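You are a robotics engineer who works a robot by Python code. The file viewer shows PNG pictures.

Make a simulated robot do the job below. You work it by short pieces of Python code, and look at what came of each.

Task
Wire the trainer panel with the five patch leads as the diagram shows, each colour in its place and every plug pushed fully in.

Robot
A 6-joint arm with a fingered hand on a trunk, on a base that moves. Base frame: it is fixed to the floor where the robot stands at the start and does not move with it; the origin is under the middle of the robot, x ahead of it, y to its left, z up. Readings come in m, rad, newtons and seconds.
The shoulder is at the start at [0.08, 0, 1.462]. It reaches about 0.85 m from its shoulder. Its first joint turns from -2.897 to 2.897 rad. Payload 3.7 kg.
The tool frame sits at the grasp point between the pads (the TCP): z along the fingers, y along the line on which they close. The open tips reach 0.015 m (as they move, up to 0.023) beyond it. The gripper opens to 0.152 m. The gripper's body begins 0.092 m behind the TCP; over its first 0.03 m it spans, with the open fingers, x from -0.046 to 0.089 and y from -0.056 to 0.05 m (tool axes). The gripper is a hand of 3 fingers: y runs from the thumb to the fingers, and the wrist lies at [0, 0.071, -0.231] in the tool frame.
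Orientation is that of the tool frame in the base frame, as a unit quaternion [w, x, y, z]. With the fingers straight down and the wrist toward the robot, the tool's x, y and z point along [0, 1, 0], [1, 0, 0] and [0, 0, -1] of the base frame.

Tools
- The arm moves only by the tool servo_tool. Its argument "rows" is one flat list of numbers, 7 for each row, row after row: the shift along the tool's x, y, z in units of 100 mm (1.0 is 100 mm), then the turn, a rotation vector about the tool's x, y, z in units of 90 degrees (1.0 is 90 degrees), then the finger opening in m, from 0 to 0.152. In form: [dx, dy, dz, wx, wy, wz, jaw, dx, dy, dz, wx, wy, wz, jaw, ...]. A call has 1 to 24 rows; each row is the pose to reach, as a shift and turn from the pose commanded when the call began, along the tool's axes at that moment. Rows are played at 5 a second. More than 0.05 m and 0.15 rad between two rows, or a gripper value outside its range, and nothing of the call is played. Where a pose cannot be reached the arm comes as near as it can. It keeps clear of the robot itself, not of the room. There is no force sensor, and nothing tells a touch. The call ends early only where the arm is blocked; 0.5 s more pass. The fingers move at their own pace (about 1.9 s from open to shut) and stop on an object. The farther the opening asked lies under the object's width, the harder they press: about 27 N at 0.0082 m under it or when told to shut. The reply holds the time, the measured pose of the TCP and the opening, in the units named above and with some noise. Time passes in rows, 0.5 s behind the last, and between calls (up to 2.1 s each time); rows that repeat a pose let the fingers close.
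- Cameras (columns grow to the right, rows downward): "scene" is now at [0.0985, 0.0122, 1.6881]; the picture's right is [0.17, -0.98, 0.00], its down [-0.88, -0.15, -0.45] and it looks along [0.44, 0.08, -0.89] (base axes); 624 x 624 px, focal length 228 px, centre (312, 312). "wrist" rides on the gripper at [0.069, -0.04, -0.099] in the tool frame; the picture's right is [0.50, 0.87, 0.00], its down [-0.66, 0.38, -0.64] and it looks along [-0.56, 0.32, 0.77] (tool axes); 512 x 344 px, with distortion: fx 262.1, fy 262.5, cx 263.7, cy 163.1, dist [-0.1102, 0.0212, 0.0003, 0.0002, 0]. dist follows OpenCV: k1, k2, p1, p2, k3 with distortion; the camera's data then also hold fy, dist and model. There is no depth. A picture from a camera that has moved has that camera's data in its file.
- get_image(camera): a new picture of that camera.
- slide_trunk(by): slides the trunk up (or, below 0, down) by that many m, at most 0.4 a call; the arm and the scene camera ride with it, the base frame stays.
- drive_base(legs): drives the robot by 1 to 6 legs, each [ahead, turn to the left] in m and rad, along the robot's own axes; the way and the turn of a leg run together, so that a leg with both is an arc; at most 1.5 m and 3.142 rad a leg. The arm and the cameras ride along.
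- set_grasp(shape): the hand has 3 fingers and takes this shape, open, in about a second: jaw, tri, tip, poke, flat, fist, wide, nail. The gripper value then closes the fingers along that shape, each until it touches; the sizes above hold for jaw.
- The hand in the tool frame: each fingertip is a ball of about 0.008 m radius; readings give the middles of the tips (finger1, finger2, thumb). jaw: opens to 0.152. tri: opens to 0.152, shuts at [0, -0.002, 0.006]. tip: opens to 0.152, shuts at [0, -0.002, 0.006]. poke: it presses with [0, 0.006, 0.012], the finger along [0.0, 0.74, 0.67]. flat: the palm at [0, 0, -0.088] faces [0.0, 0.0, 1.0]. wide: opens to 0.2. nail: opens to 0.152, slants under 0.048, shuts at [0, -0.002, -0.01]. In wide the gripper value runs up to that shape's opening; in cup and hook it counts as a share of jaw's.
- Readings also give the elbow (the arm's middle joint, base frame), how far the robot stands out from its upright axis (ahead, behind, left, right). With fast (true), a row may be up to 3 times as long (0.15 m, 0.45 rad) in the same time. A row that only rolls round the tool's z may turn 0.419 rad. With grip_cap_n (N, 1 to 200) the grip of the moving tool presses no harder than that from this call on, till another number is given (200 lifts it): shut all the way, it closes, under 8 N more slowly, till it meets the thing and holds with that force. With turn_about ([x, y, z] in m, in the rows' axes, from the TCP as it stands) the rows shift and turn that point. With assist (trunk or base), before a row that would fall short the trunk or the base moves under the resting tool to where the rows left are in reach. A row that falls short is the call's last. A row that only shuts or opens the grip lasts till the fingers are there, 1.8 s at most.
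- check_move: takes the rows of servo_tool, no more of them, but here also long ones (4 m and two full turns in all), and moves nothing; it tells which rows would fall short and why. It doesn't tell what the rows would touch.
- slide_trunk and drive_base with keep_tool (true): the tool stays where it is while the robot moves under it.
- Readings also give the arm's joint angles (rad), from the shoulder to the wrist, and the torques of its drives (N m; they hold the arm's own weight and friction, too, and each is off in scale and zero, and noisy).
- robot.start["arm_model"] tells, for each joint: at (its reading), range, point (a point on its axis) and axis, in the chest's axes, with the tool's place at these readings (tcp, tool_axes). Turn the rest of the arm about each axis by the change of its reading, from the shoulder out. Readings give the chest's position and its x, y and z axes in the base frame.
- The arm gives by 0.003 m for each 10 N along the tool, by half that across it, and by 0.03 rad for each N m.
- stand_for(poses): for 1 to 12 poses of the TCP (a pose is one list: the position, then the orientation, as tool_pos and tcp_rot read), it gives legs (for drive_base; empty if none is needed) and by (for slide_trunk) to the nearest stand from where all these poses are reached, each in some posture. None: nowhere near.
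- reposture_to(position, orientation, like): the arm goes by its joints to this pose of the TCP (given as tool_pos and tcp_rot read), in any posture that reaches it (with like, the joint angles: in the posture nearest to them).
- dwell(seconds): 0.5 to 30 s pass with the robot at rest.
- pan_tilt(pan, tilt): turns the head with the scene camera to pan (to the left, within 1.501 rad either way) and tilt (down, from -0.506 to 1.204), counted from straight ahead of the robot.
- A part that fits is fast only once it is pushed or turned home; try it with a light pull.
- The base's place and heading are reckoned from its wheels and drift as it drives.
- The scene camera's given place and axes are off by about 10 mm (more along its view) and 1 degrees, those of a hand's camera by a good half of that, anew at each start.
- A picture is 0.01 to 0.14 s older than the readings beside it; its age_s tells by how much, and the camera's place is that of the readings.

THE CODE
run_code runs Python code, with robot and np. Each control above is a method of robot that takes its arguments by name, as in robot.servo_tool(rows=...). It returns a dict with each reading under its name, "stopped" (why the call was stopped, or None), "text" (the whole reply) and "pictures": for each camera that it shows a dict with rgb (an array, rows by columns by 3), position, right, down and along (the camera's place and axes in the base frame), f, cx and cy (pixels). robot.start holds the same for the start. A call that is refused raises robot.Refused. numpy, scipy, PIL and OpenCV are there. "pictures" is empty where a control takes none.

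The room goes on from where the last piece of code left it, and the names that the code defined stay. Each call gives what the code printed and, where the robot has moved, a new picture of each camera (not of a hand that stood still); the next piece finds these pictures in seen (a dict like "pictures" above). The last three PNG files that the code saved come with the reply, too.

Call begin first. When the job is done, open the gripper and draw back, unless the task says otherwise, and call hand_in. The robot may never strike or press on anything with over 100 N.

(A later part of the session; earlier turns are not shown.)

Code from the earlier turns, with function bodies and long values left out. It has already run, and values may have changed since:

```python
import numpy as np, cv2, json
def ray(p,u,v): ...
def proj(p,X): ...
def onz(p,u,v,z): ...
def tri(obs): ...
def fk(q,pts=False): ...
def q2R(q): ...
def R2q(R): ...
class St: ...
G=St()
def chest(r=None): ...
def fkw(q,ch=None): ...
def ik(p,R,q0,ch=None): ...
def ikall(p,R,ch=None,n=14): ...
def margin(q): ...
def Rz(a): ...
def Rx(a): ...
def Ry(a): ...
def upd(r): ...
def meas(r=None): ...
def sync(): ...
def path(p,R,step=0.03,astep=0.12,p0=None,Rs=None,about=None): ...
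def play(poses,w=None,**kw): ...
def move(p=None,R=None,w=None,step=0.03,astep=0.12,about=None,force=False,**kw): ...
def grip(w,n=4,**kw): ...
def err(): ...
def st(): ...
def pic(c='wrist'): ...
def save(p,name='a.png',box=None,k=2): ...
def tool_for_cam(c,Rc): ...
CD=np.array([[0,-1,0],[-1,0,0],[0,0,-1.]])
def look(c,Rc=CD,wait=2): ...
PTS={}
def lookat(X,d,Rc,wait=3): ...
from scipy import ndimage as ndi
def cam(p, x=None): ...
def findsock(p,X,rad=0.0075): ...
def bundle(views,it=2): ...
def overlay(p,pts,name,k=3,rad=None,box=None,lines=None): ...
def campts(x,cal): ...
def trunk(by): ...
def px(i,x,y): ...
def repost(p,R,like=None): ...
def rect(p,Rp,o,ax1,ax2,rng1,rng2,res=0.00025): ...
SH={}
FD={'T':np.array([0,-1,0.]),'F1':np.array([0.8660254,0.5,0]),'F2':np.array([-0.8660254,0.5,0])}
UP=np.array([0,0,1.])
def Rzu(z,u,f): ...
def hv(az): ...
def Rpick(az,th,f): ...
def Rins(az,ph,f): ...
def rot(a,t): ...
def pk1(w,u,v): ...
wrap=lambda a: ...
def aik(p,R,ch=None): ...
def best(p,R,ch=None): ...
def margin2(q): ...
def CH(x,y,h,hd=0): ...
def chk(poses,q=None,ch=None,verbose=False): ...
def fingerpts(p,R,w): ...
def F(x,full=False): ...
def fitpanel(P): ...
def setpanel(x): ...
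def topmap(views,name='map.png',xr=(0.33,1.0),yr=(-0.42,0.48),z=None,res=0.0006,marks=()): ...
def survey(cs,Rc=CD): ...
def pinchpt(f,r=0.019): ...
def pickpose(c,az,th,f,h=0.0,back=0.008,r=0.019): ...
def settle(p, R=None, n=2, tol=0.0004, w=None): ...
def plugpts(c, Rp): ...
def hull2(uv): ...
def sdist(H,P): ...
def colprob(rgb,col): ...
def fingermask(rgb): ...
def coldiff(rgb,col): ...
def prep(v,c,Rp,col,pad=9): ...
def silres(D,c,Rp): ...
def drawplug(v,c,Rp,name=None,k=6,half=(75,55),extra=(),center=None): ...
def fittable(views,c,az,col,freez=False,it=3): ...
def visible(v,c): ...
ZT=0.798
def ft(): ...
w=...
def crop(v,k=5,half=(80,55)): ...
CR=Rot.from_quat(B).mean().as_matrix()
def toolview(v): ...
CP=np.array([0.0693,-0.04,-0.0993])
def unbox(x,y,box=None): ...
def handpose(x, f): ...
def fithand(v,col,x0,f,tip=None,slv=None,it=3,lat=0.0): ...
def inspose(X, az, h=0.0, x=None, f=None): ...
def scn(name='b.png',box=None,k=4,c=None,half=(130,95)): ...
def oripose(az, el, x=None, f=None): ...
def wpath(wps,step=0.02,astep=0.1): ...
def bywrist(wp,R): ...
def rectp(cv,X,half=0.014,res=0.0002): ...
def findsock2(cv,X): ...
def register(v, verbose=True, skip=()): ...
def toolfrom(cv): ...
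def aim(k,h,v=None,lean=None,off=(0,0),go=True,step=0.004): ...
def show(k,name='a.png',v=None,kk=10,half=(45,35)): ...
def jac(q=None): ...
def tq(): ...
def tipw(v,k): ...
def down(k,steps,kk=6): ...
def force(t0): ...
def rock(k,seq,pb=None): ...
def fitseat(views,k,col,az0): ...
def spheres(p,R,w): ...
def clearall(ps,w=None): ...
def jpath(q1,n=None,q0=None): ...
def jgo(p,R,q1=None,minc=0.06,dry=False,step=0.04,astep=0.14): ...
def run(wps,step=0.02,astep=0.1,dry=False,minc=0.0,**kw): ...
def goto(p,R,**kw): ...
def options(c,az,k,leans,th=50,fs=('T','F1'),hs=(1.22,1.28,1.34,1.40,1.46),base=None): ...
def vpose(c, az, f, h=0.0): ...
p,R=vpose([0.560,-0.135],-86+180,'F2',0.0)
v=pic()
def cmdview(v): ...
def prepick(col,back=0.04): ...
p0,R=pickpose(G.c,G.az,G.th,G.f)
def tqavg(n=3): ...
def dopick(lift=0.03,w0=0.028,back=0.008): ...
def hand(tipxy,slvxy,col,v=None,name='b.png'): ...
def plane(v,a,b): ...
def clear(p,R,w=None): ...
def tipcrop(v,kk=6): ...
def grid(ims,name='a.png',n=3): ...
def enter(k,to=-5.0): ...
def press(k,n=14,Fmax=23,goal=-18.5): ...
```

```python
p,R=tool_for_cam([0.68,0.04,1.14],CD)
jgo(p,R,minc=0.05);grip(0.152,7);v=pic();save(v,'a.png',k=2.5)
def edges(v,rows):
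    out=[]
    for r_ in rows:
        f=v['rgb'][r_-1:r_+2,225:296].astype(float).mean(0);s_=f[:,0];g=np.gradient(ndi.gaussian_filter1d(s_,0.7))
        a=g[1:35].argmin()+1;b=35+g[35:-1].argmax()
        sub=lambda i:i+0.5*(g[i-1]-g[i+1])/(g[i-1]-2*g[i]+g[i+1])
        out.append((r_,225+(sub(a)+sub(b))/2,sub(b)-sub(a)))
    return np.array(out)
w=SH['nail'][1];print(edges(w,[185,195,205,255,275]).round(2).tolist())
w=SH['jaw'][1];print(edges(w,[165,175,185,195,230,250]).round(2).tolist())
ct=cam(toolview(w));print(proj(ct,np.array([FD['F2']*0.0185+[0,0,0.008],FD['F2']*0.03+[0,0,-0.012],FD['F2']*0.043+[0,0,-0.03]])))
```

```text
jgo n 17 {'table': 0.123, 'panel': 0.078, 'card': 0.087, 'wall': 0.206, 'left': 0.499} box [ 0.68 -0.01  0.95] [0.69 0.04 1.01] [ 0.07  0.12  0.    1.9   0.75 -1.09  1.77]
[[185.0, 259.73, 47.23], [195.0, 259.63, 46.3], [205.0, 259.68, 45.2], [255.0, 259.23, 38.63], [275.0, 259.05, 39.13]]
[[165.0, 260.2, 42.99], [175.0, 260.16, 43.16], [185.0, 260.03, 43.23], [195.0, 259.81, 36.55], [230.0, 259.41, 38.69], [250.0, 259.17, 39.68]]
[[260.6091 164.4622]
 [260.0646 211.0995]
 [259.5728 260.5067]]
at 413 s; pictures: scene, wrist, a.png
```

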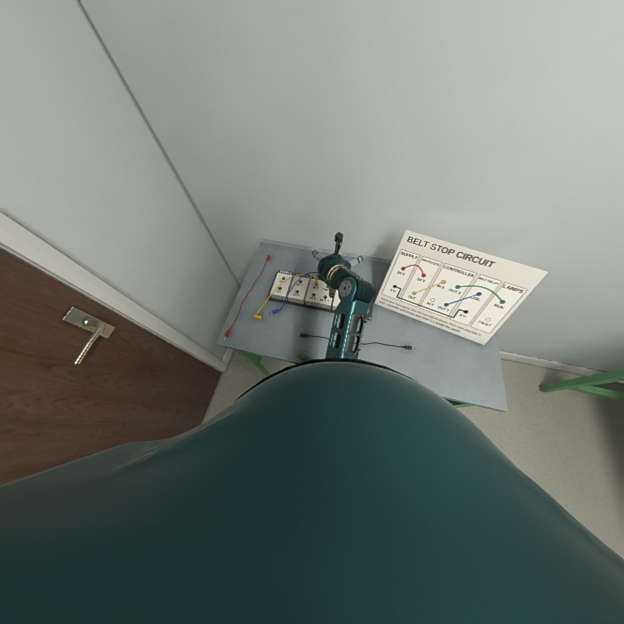

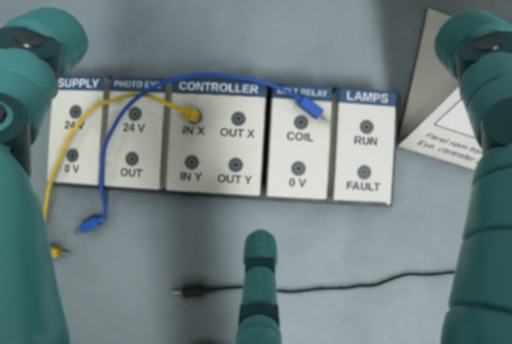

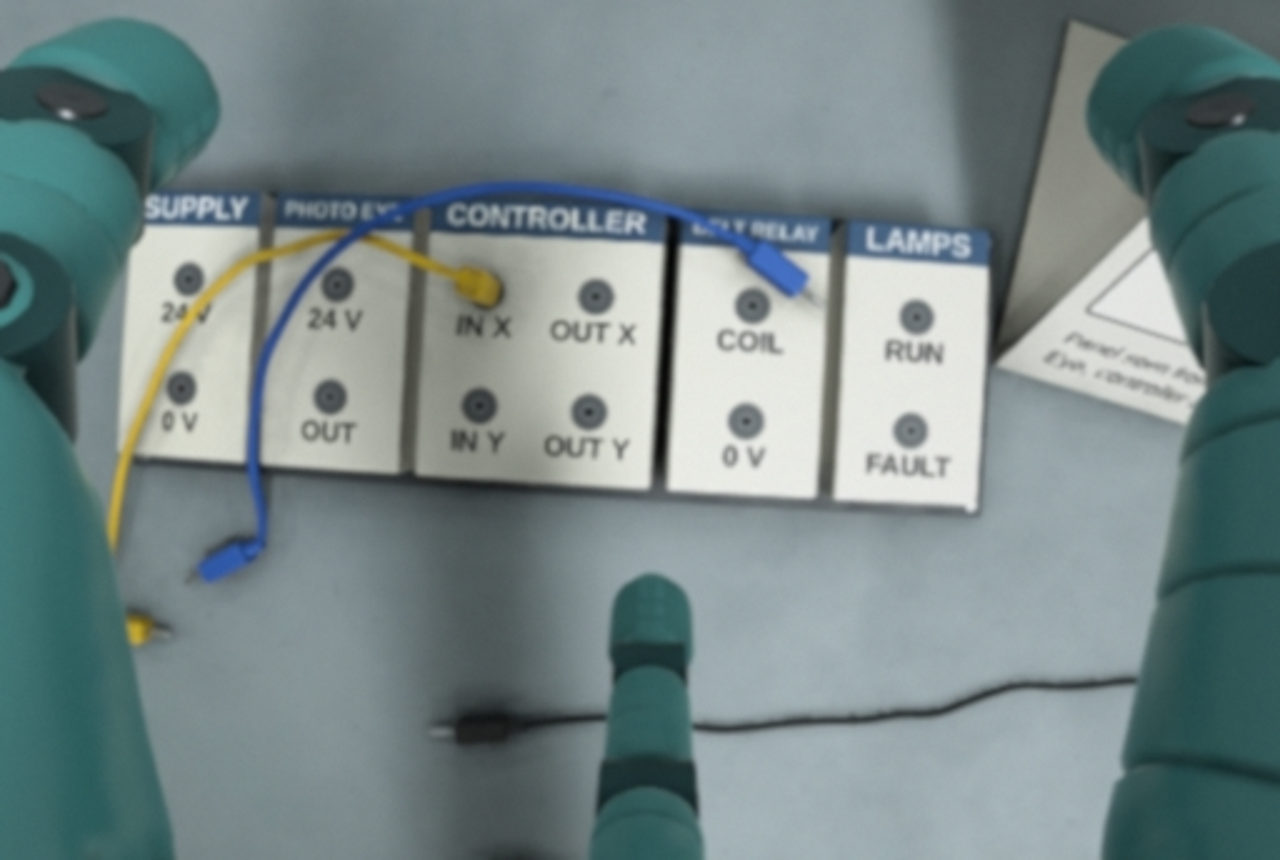

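```python
CP=CP+0.0002*CR[:,0]
ZP=G.panel[2]
c=onz(cam(v),(778-0.5)/2.5,(268-0.5)/2.5,ZP+0.008);c[2]=ZP+0.006
c,az,e=fittable([v],c,-130,'b');print(c,az,e);G.c,G.az=c,az
def vpose(c,az,f,h=0.0,zt=None):
    zt=ZT if zt is None else zt
    R=Rzu(-UP,hv(az+90),f);return np.array([c[0],c[1],zt+0.0185+h])-0.0045*hv(az+90),R
c0=chest()[0]
for f in FD:
    for a in (az,az+180):
        p,R=vpose(c,a,f,0,ZP)
        print(f,round(a),[round(float(best(p,R,CH(c0[0],0,h))[1]),2) for h in (1.22,1.26,1.3,1.34,1.38)],best(p,R,CH(c0[0],0,1.26))[0],round(clear(p,R,0.034)['card'],3))
```

```text
[ 0.7343 -0.0107  0.8484] -129.00189526247325 0.19102356854499267
T -129 [0.45, 0.54, 0.6, 0.63, 0.46] [-0.0742  0.6805  0.      1.31   -0.4597 -1.4552 -2.46  ] 0.059
T 51 [-9.0, -9.0, -9.0, -9.0, -9.0] None 0.061
F1 -129 [0.17, 0.26, 0.37, 0.14, -9.0] [ 0.1432  0.8566  0.      0.9554  0.711  -1.7459  1.7381] 0.088
F1 51 [0.1, 0.2, -0.14, -9.0, -9.0] [-0.0992  0.999   0.      0.6543 -0.6924 -1.7983 -1.4259] 0.061
F2 -129 [-9.0, -9.0, -9.0, -9.0, -9.0] None 0.088
F2 51 [0.24, 0.27, 0.31, 0.36, 0.42] [ 0.0789  0.6683  0.      1.3339  0.2867 -1.3626  2.7302] 0.061
at 413 s; pictures: none, as the robot has not moved
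```

```python
grip(0.04,7)
run([(G.p+[0,0,0.0],G.R)]);trunk(-0.09)
p,R=vpose(G.c,G.az+180,'F2',0.10,ZP);run([(p,R)])
p,R=vpose(G.c,G.az+180,'F2',0.03,ZP);run([(p,R)],step=0.012);grip(0.04,2)
v=pic();c,az,e=fittable([v],G.c,G.az,'b');print(c,az,e,fittable([cmdview(v)],G.c,G.az,'b'));G.c,G.az=c,az
im=drawplug(v,c,Rz(az),'a.png',half=(100,60))
```

```text
n 1 margin 0.66 jump 0.01 [ 0.07  0.12  0.    1.9   0.75 -1.09  1.77] {'table': 0.178, 'panel': 0.134, 'card': 0.185, 'wall': 0.23, 'left': 0.495}
t 419.2 pos [0.685  0.0402 1.014 ] err mm [2.3 0.2 1.5] deg [-0.14 -0.06  0.07] w 0.0398 q [0.065, 0.248, 0.0, 2.105, 0.668, -1.339, 1.998] chest [0.1008, 0.0005, 1.33]
n 10 margin 0.25 jump 0.11 [ 0.08  0.7   0.    1.38  0.28 -1.44  2.75] {'table': 0.144, 'panel': 0.1, 'card': 0.08, 'wall': 0.111, 'left': 0.501}
n 6 margin 0.26 jump 0.04 [ 0.08  0.64  0.    1.23  0.3  -1.24  2.69] {'table': 0.074, 'panel': 0.03, 'card': 0.065, 'wall': 0.111, 'left': 0.562}
[ 0.7347 -0.0115  0.8484] -132.76976556384105 0.22580272890557257 (array([ 0.7346, -0.0104,  0.8484]), np.float64(-133.57486340535885), np.float64(0.2308630238390835))
at 424 s; pictures: scene, wrist, a.png
```

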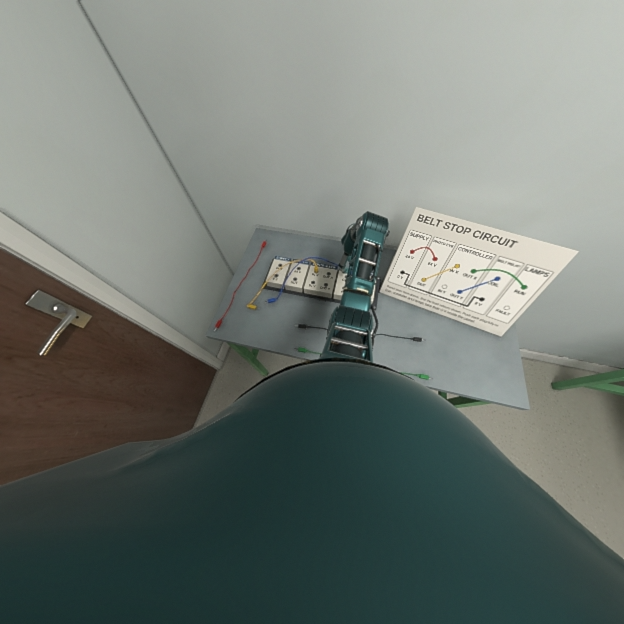

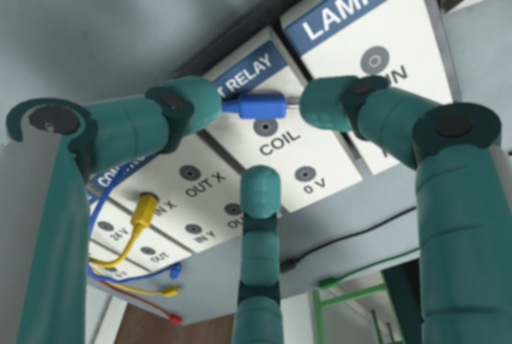

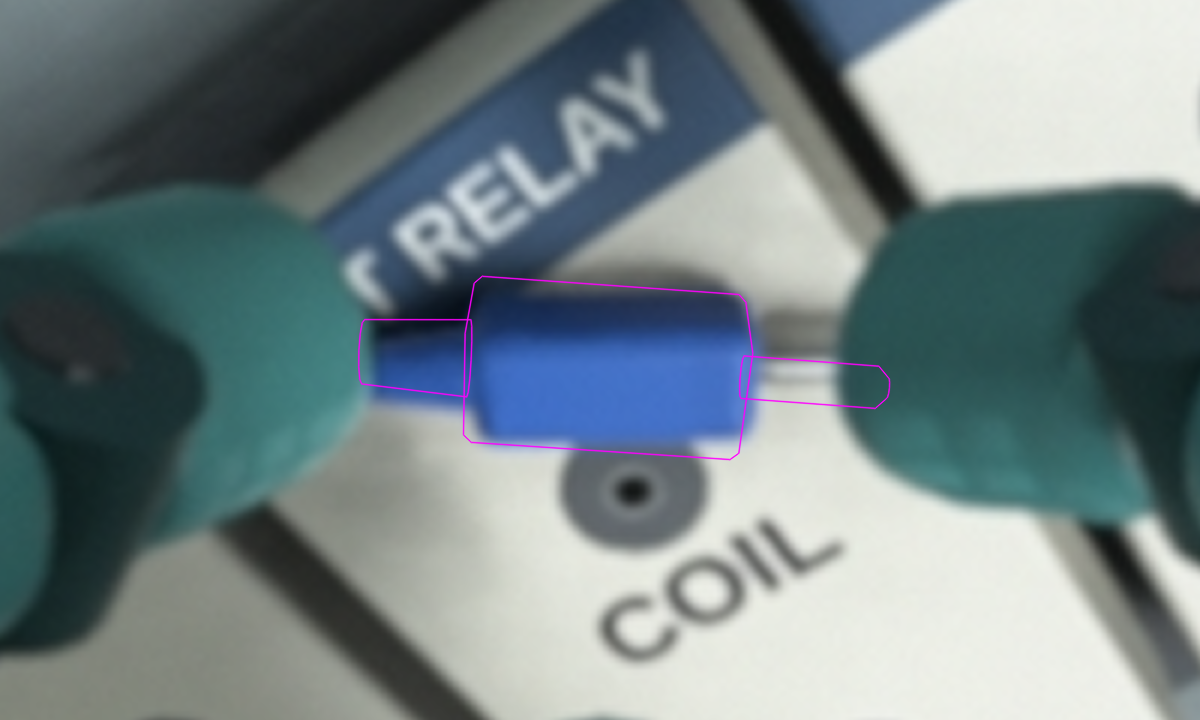

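```python
def vgrab(c,a,f,zt=None,cap=6):
    p,R=vpose(c,a,f,0.0,zt)
    move(p+[0,0,0.012],R,w=0.034,step=0.008);G.t0=tqavg(2);move(p+[0,0,0.002],R,step=0.004);move(p-[0,0,0.0005],R);print(force(G.t0).round(1))
    grip(0.008,7,grip_cap_n=cap);print(G.r['width'],ft());i1=crop(pic())
    move(G.p+[0,0,0.008],step=0.003);print(G.r['width'],ft());return np.hstack([i1,crop(pic())])
def vdrop(c,a,f):
    p,R=vpose(c,a,f,0.0);run([(p+[0,0,0.006],R)],step=0.008,minc=-0.001);move(p+[0,0,0.0],R,step=0.002);print(G.r['width'],ft())
    grip(0.034,5,grip_cap_n=200);move(G.p+[0,0,0.03],step=0.01);grip(0.04,2)
im=vgrab([0.7342,-0.0118],51,'F2',ZP);save(im,'a.png',k=1)
p,R=vpose([0.572,-0.185],90,'F2')
run([(G.p+[0,0,0.09],G.R),([0.66,-0.04,0.96],Rz(20)@G.R)],step=0.012);x=scn()
```

```text
[-0.7 -0.1  0.6]
0.0162 [[12.1, 7.2, 3.7], [-14.6, 9.2, 6.5], [-0.1, -14.8, 5.2]]
0.0153 [[13.1, 7.1, 5.7], [-14.6, 9.2, 6.5], [-0.6, -14.1, 5.9]]
n 15 margin 0.25 jump 0.05 [ 0.2   0.55  0.    1.69  0.54 -1.74  2.46] {'table': 0.063, 'panel': 0.019, 'card': 0.062, 'wall': 0.111, 'left': 0.569}
at 434 s; pictures: scene, wrist, a.png, b.png
```

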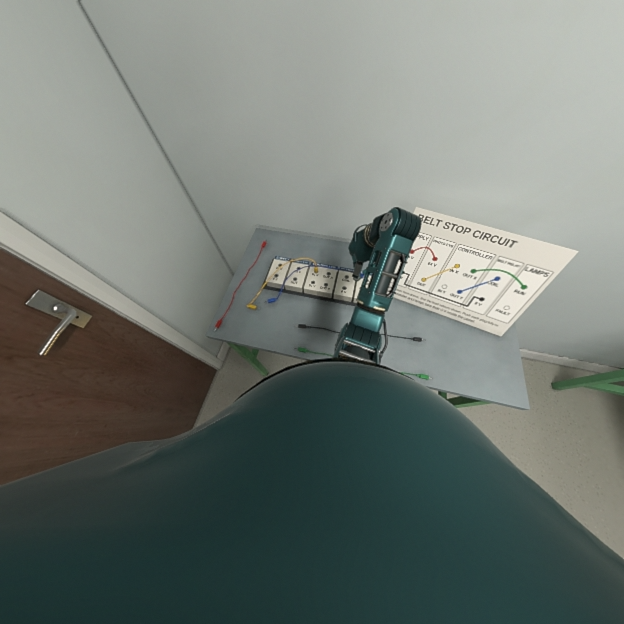

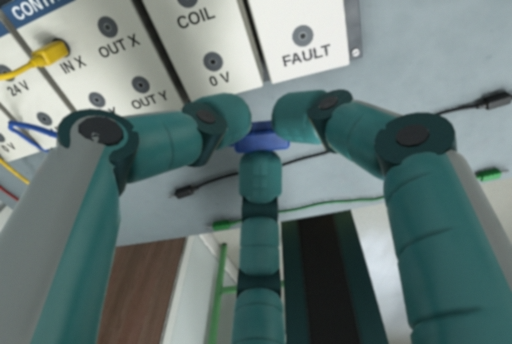

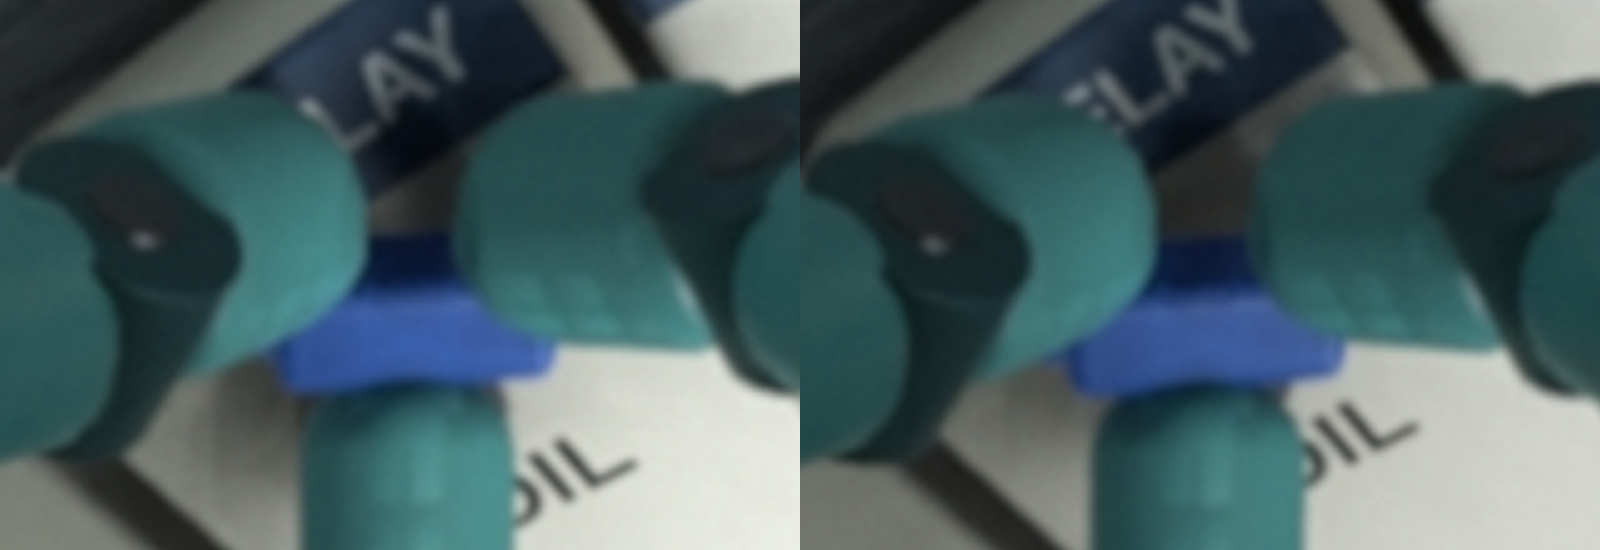

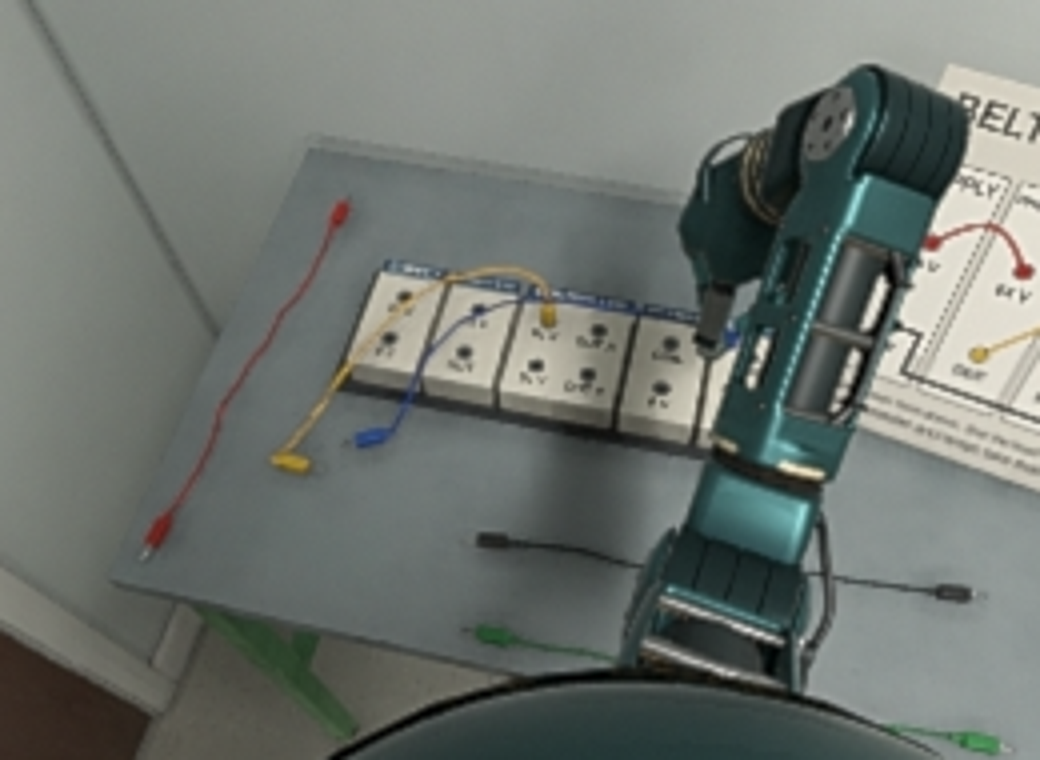

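```python
trunk(0.04)
run([([0.60,-0.11,0.90],R),(p+[0,0,0.03],R)],step=0.012)
vdrop([0.572,-0.185],90,'F2')
v=pic();c,az,e=fittable([v],np.array([0.572,-0.185,ZT+0.006]),-90,'b');print(c,az,e)
G.c,G.az,G.f,G.th=c,az,'F1',50
p0,R=pickpose(G.c,G.az,G.th,G.f);print(clear(p0,R,0.028))
run([(G.p+[0,0,0.05],G.R),(p0+[0,0.02,0.09],R)])
im=prepick('b');x=scn()
```

```text
t 435.3 pos [ 0.6624 -0.037   0.959 ] err mm [ 2.4  3.  -1. ] deg [ 0.15  0.06 -0.18] w 0.0152 q [0.199, 0.497, 0.0, 1.609, 0.538, -1.625, 2.395] chest [0.1019, -0.0004, 1.3707]
n 18 margin 0.22 jump 0.05 [ 0.6   0.42  0.    1.3   0.71 -1.73  1.61] {'table': 0.03, 'panel': 0.04, 'card': 0.067, 'wall': 0.179, 'left': 0.599}
n 3 margin 0.3 jump 0.03 [ 0.6   0.42  0.    1.2   0.7  -1.66  1.55] {'table': 0.006, 'panel': 0.039, 'card': 0.055, 'wall': 0.253, 'left': 0.727}
0.0077 [[8.0, 4.2, 4.6], [-8.3, 5.2, 4.0], [-0.5, -12.1, 5.9]]
[ 0.5672 -0.1851  0.804 ] -95.56774018933551 0.18084437976286138
{'table': np.float64(-0.0021066222662796032), 'panel': np.float64(0.014369355358776382), 'card': np.float64(0.0592764076086483), 'wall': np.float64(0.26801220714236473), 'left': np.float64(0.5660006975893861)}
n 14 margin 0.14 jump 0.13 [-0.01  0.14  0.    1.76 -0.47 -1.32  2.44] {'table': 0.047, 'panel': 0.058, 'card': 0.076, 'wall': 0.253, 'left': 0.546}
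n 6 margin 0.42 jump 0.04 [-0.04  0.13  0.    1.53 -0.52 -1.12  2.58] {'table': 0.023, 'panel': -0.0, 'card': 0.076, 'wall': 0.265, 'left': 0.536}
(array([ 0.5683, -0.1875,  0.804 ]), np.float64(-98.04039608230138), np.float64(0.12624646737973222)) (array([ 0.5664, -0.1885,  0.804 ]), np.float64(-98.17181658500036), np.float64(0.12759708720507962))
at 450 s; pictures: scene, wrist, a.png, b.png
```

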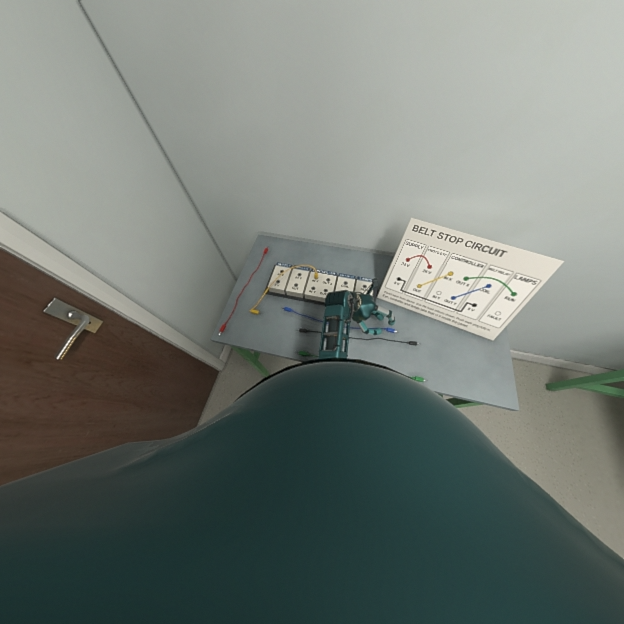

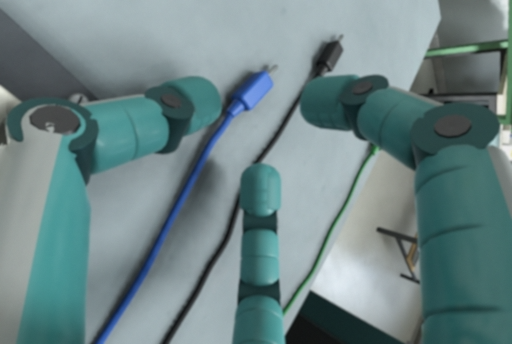

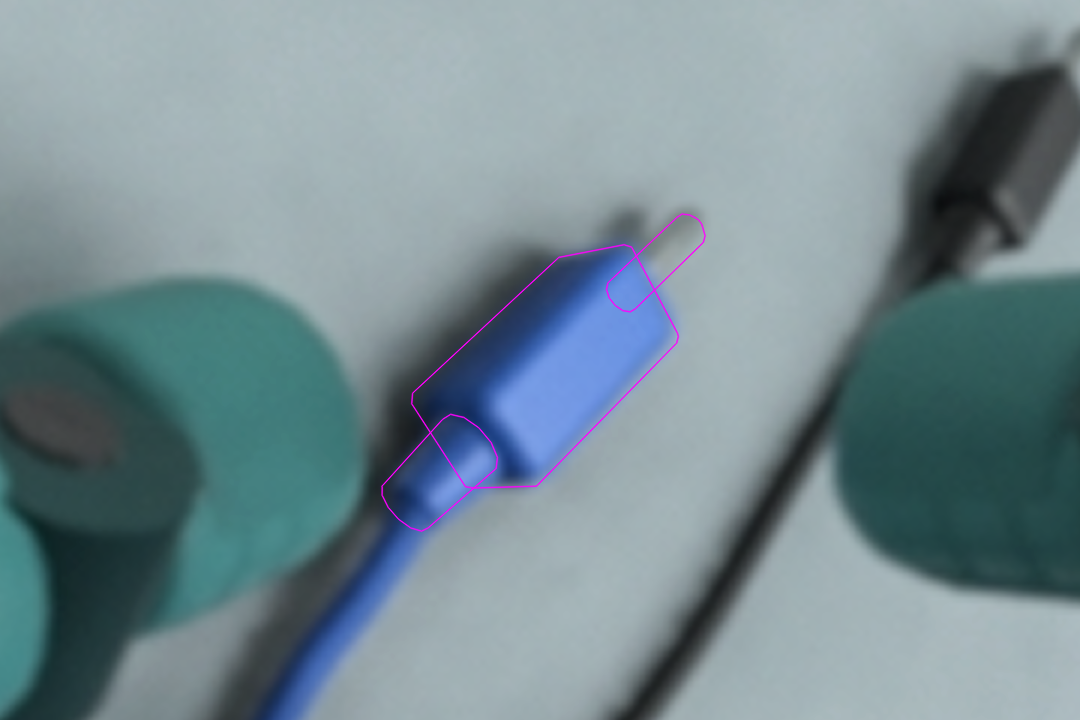

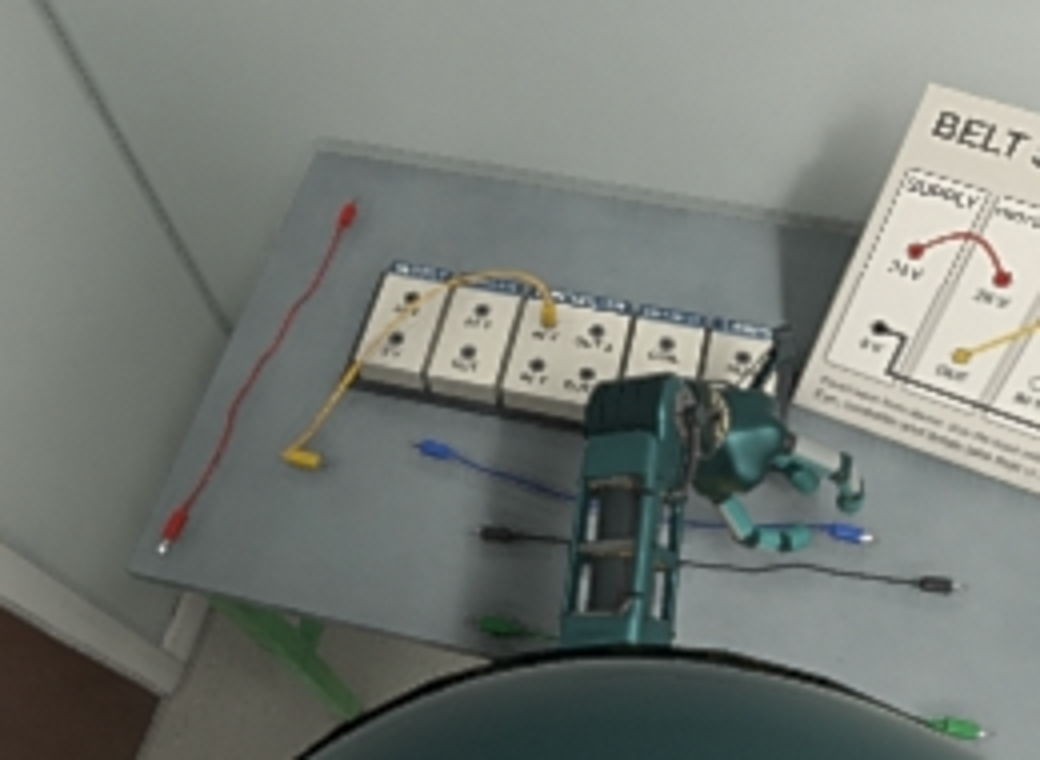

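```python
def dopick(lift=0.03,w0=0.028,back=0.007,wend=0.006):
    p0,R=pickpose(G.c,G.az,G.th,G.f,back=back)
    run([(p0+[0,0,0.02],R)],w=w0,step=0.008,grip_cap_n=200,minc=-0.002);move(p0+[0,0,0.006],R,step=0.003);G.t0=tqavg()
    for h in [3,1,-1,-2,-3,-4,-5]:
        play([(p0+[0,0,h*1e-3],R)]*2);F=force(G.t0)
        print(h,F.round(1),end=' | ')
        if F[2]>4.0 and h<0: break
    i1=crop(pic());print()
    for w,dz in [(0.021,1.3),(0.016,1.0),(0.011,0.7),(wend,0.3)]:
        play([(G.p-[0,0,dz*1e-3],G.R)]*4,w);print(w,force(G.t0).round(1),end=' | ')
    print('\n',G.r['width'],ft());i2=crop(pic())
    move(G.p+[0,0,0.010],step=0.003);move(G.p+[0,0,lift-0.008],step=0.006);print(G.r['width'],ft())
    G.v=pic();save(np.hstack([i1,i2]),'a.png',k=1);save(crop(G.v,k=8,half=(70,55)),'b.png',k=1)
G.az=-97.3
dopick()
```

```text
n 5 margin 0.43 jump 0.02 [ 0.06  0.14  0.    1.49 -0.5  -1.06  2.54] {'table': 0.018, 'panel': 0.001, 'card': 0.067, 'wall': 0.265, 'left': 0.542}
3 [-0.5  0.   0.1] | 1 [-0.7  0.5  0.8] | -1 [0.8 0.3 2.9] | -2 [0.5 2.1 6.2] | 
0.021 [-0.6  0.6  2.8] | 0.016 [ 0.4 -0.1  2.6] | 0.011 [-0.3  0.8  6.2] | 0.006 [-0.5  0.3  6. ] | 
 0.0173 [[0.3, -0.5, -2.2], [-9.9, 5.8, 3.8], [0.3, -13.3, 4.4]]
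0.0162 [[0.2, 0.8, -0.9], [-10.5, 6.3, 3.1], [0.1, -14.8, 4.1]]
at 464 s; pictures: scene, wrist, a.png, b.png
```

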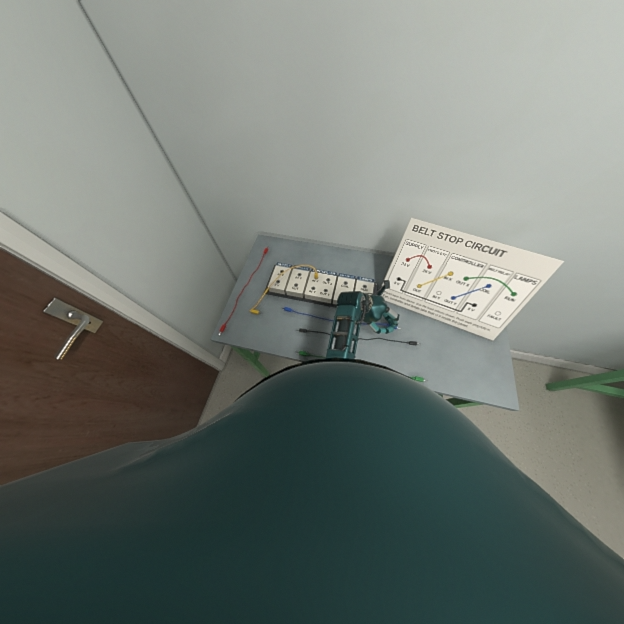

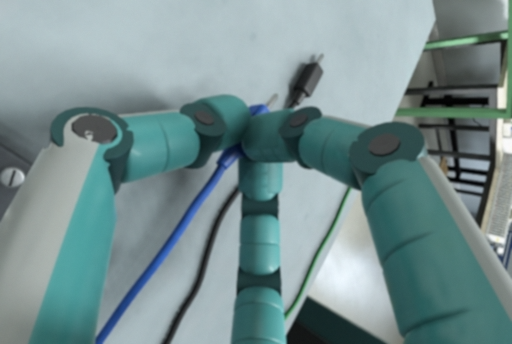

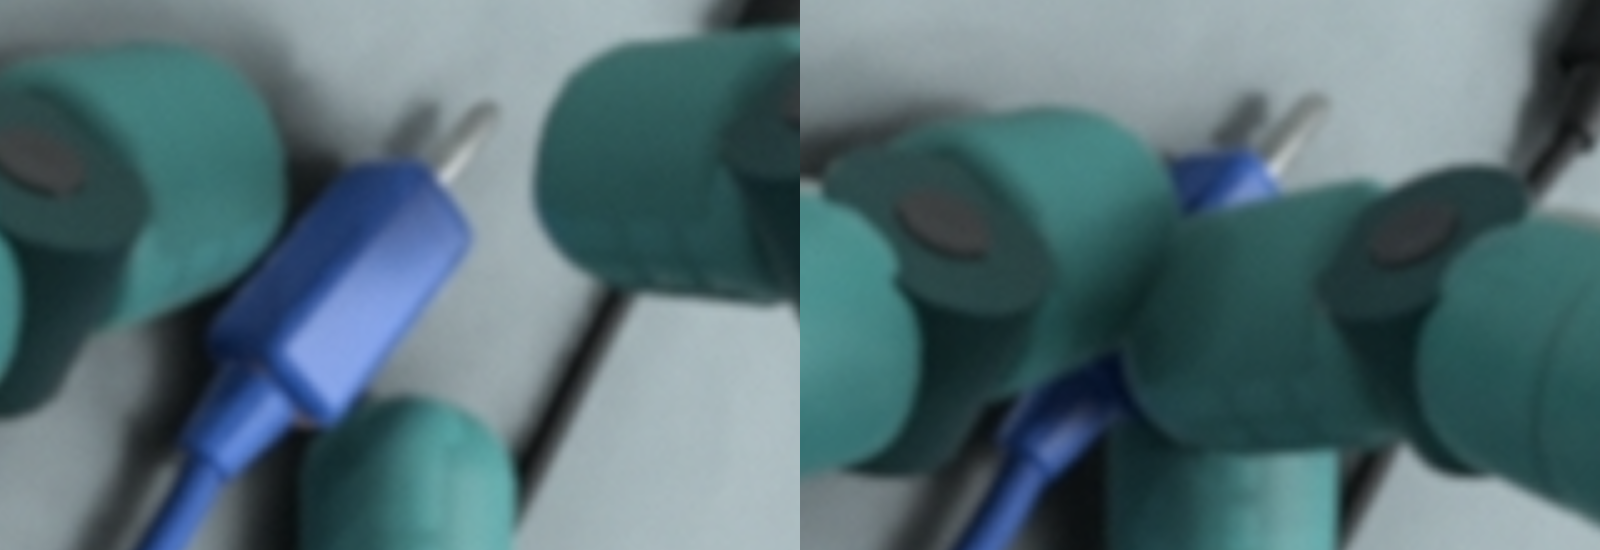

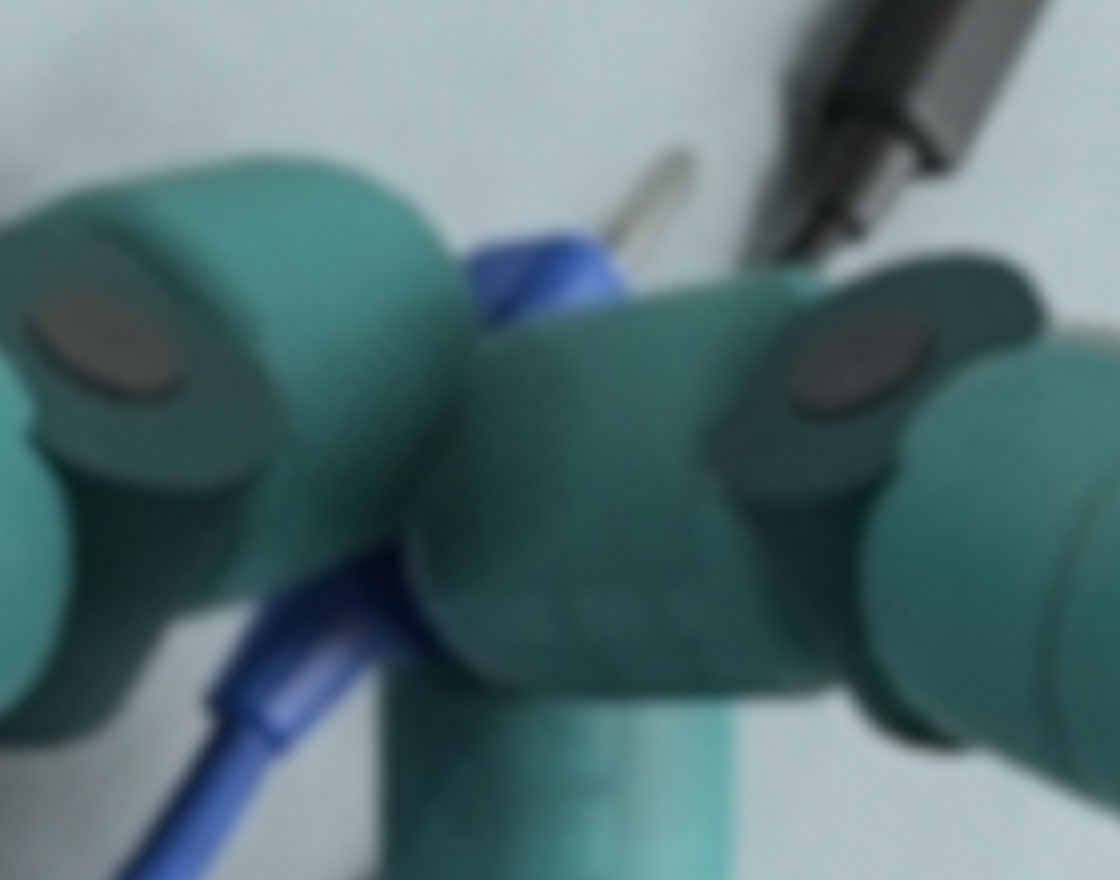

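```python
LAT={'T':0.0005,'F1':0.0}
hand((672,174),(243,718),'b',name=None)
G.lean=235
run([(G.p+[0,0.015,0.09],G.R)],step=0.012);trunk(0.04)
p2,R2=inspose(PTS['COIL'],G.lean,0.04)
run([([0.63,-0.06,0.95],oripose(250,50)),(p2+[0,0,0.01],R2),(p2,R2)],step=0.012,astep=0.08,minc=0.015);grip(G.w,2)
aim('COIL',0.02)
print(ft());G.v=pic();save(crop(G.v,k=8,half=(70,55)),'a.png',k=1);x=scn()
```

```text
in hand [-0.  -6.5 16.5 36.3  0.1 -0.1] [274.5625  96.3125] [220.9375 164.3125]
n 8 margin 0.5 jump 0.05 [ 0.02  0.17  0.    1.82 -0.46 -1.4   2.4 ] {'table': 0.04, 'panel': 0.029, 'card': 0.082, 'wall': 0.266, 'left': 0.554}
t 467.6 pos [ 0.57  -0.166  0.936] err mm [ 1.7  0.  -1.6] deg [ 0.17  0.01 -0.23] w 0.0165 q [0.016, 0.155, 0.0, 1.677, -0.48, -1.267, 2.473] chest [0.1009, 0.0004, 1.4101]
n 22 margin 0.07 jump 0.08 [ 0.29  0.31  0.    1.34  0.79 -0.77  2.84] {'table': 0.096, 'panel': 0.052, 'card': 0.047, 'wall': 0.182, 'left': 0.556}
reg [('COIL', 72, 7.8), ('R0', 72, 7.8), ('FAULT', 39, 7.9)] [-0.36 -0.44 -0.24 -0.09  0.59  1.09] res 0.3
tip now [ 2.9  -1.17 40.8 ] axis [-0.003  0.001 -1.   ]
[[-1.3, 0.5, -0.2], [-9.3, 6.1, 3.7], [0.0, -12.9, 4.8]]
at 475 s; pictures: scene, wrist, a.png, b.png
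```

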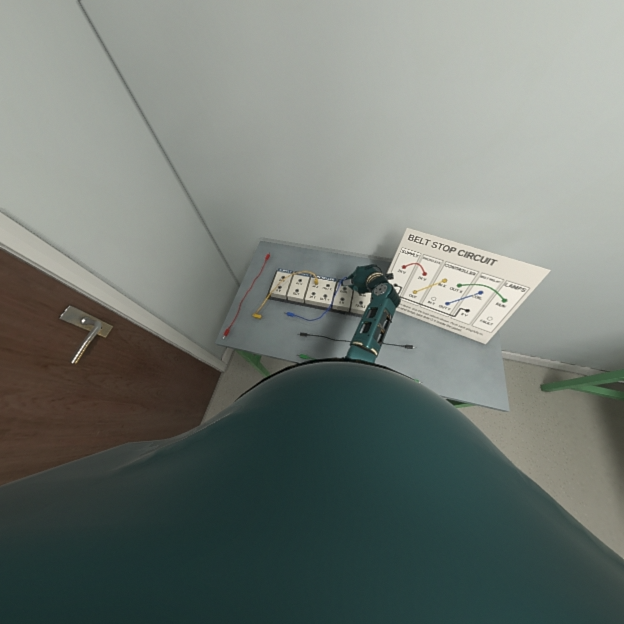

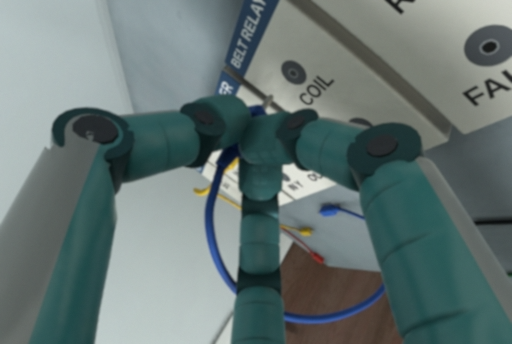

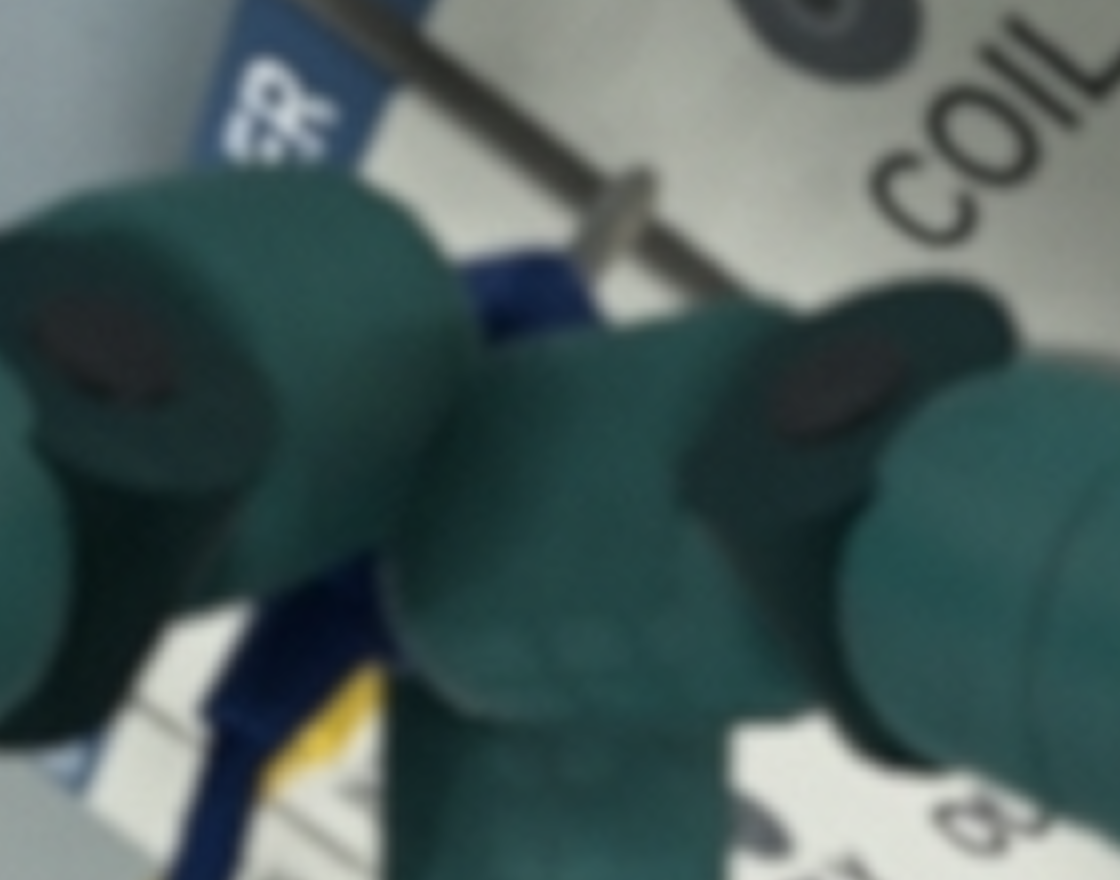

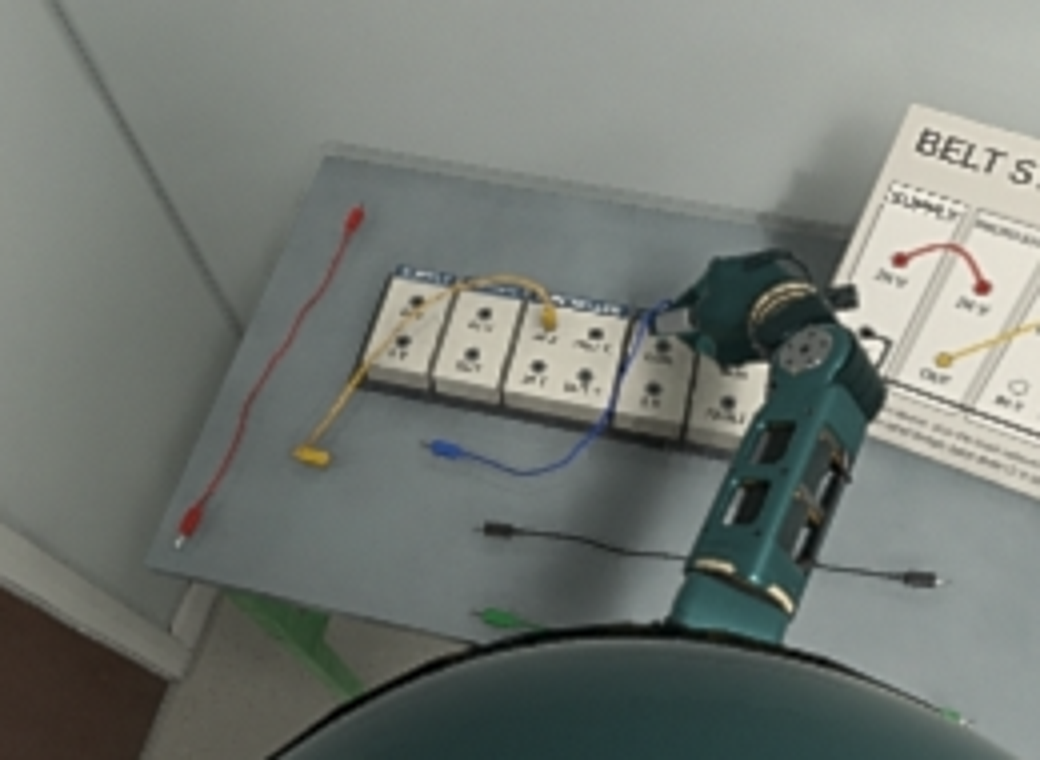

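```python
print(G.r['width'])
hand((630,196),(238,728),'b',name=None)
def crop(v,k=5,half=(80,55)):
    return drawplug(toolview(v),None,None,k=k,half=half,center=np.array([0,0,0.01]))
def probe(k,to=-4.0,Fs=2.0,step=0.8):
    play([(G.p-[0,0,0.0008],G.R)]*2);G.t0=tqavg(3);ims=[]
    for i in range(14):
        v=pic();t=tipw(v,k);F=force(G.t0);print(t.round(1),F.round(1));ims.append(tipcrop(v))
        if t[2]<to or (F[2]>Fs and t[2]<2): break
        play([(G.p-[0,0,step*1e-3],G.R)]*2)
    G.ref=t[:2].copy();grid(ims[-6:])
aim('COIL',0.008);aim('COIL',0.0045);aim('COIL',0.0035);im=show('COIL','b.png')
probe('COIL');print(G.r['width'],ft())
```

```text
0.0158
in hand [-0.1 -8.2 17.4 31.9 -0.5 -0. ] [269.3125  98.0625] [220.3125 164.5625]
reg [('COIL', 72, 7.8), ('FAULT', 48, 7.9)] [ 0.26  0.79  0.07  0.57 -0.22  0.19] res 0.1
tip now [ 1.9   4.43 18.87] axis [ 0.034  0.07  -0.997]
reg [('OUTY', 58, 7.6), ('COIL', 72, 7.8), ('FAULT', 72, 7.9)] [-0.47 -0.89 -0.06  0.12 -0.13 -0.11] res 0.3
tip now [0.21 0.06 7.91] axis [ 0.003 -0.003 -1.   ]
reg [('OUTY', 49, 7.5), ('COIL', 68, 7.8), ('FAULT', 72, 7.9)] [-0.13  0.51 -0.18  0.58 -0.38 -1.52] res 0.7
tip now [-0.02  0.01  4.56] axis [ 0.002 -0.002 -1.   ]
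tip [0.05 0.   3.56]
[ 0.1 -0.1  2.5] [-0.2  0.2 -0. ]
[0.  0.  1.4] [-1.  -0.4  0.6]
[ 0.2 -0.1  1.4] [ 0.5  0.3 -0.3]
[ 0.3 -0.1  0.3] [-0.4 -0.1  0.6]
[ 0.3 -0.1  0.4] [-0.5 -0.2  0.1]
[ 0.2 -0.2 -1.7] [ 0.4  0.2 -0.6]
[-0.6 -0.5 -1.5] [ 0.6 -0.  -0.3]
[-0.9 -0.7 -1.8] [-0.  -0.3  1.4]
[-1.1 -1.2 -2.2] [ 0.  -0.4  2.3]
0.0147 [[-2.2, -0.9, -1.6], [-9.3, 6.1, 3.7], [-0.2, -12.9, 3.6]]
at 483 s; pictures: scene, wrist, b.png, a.png
```

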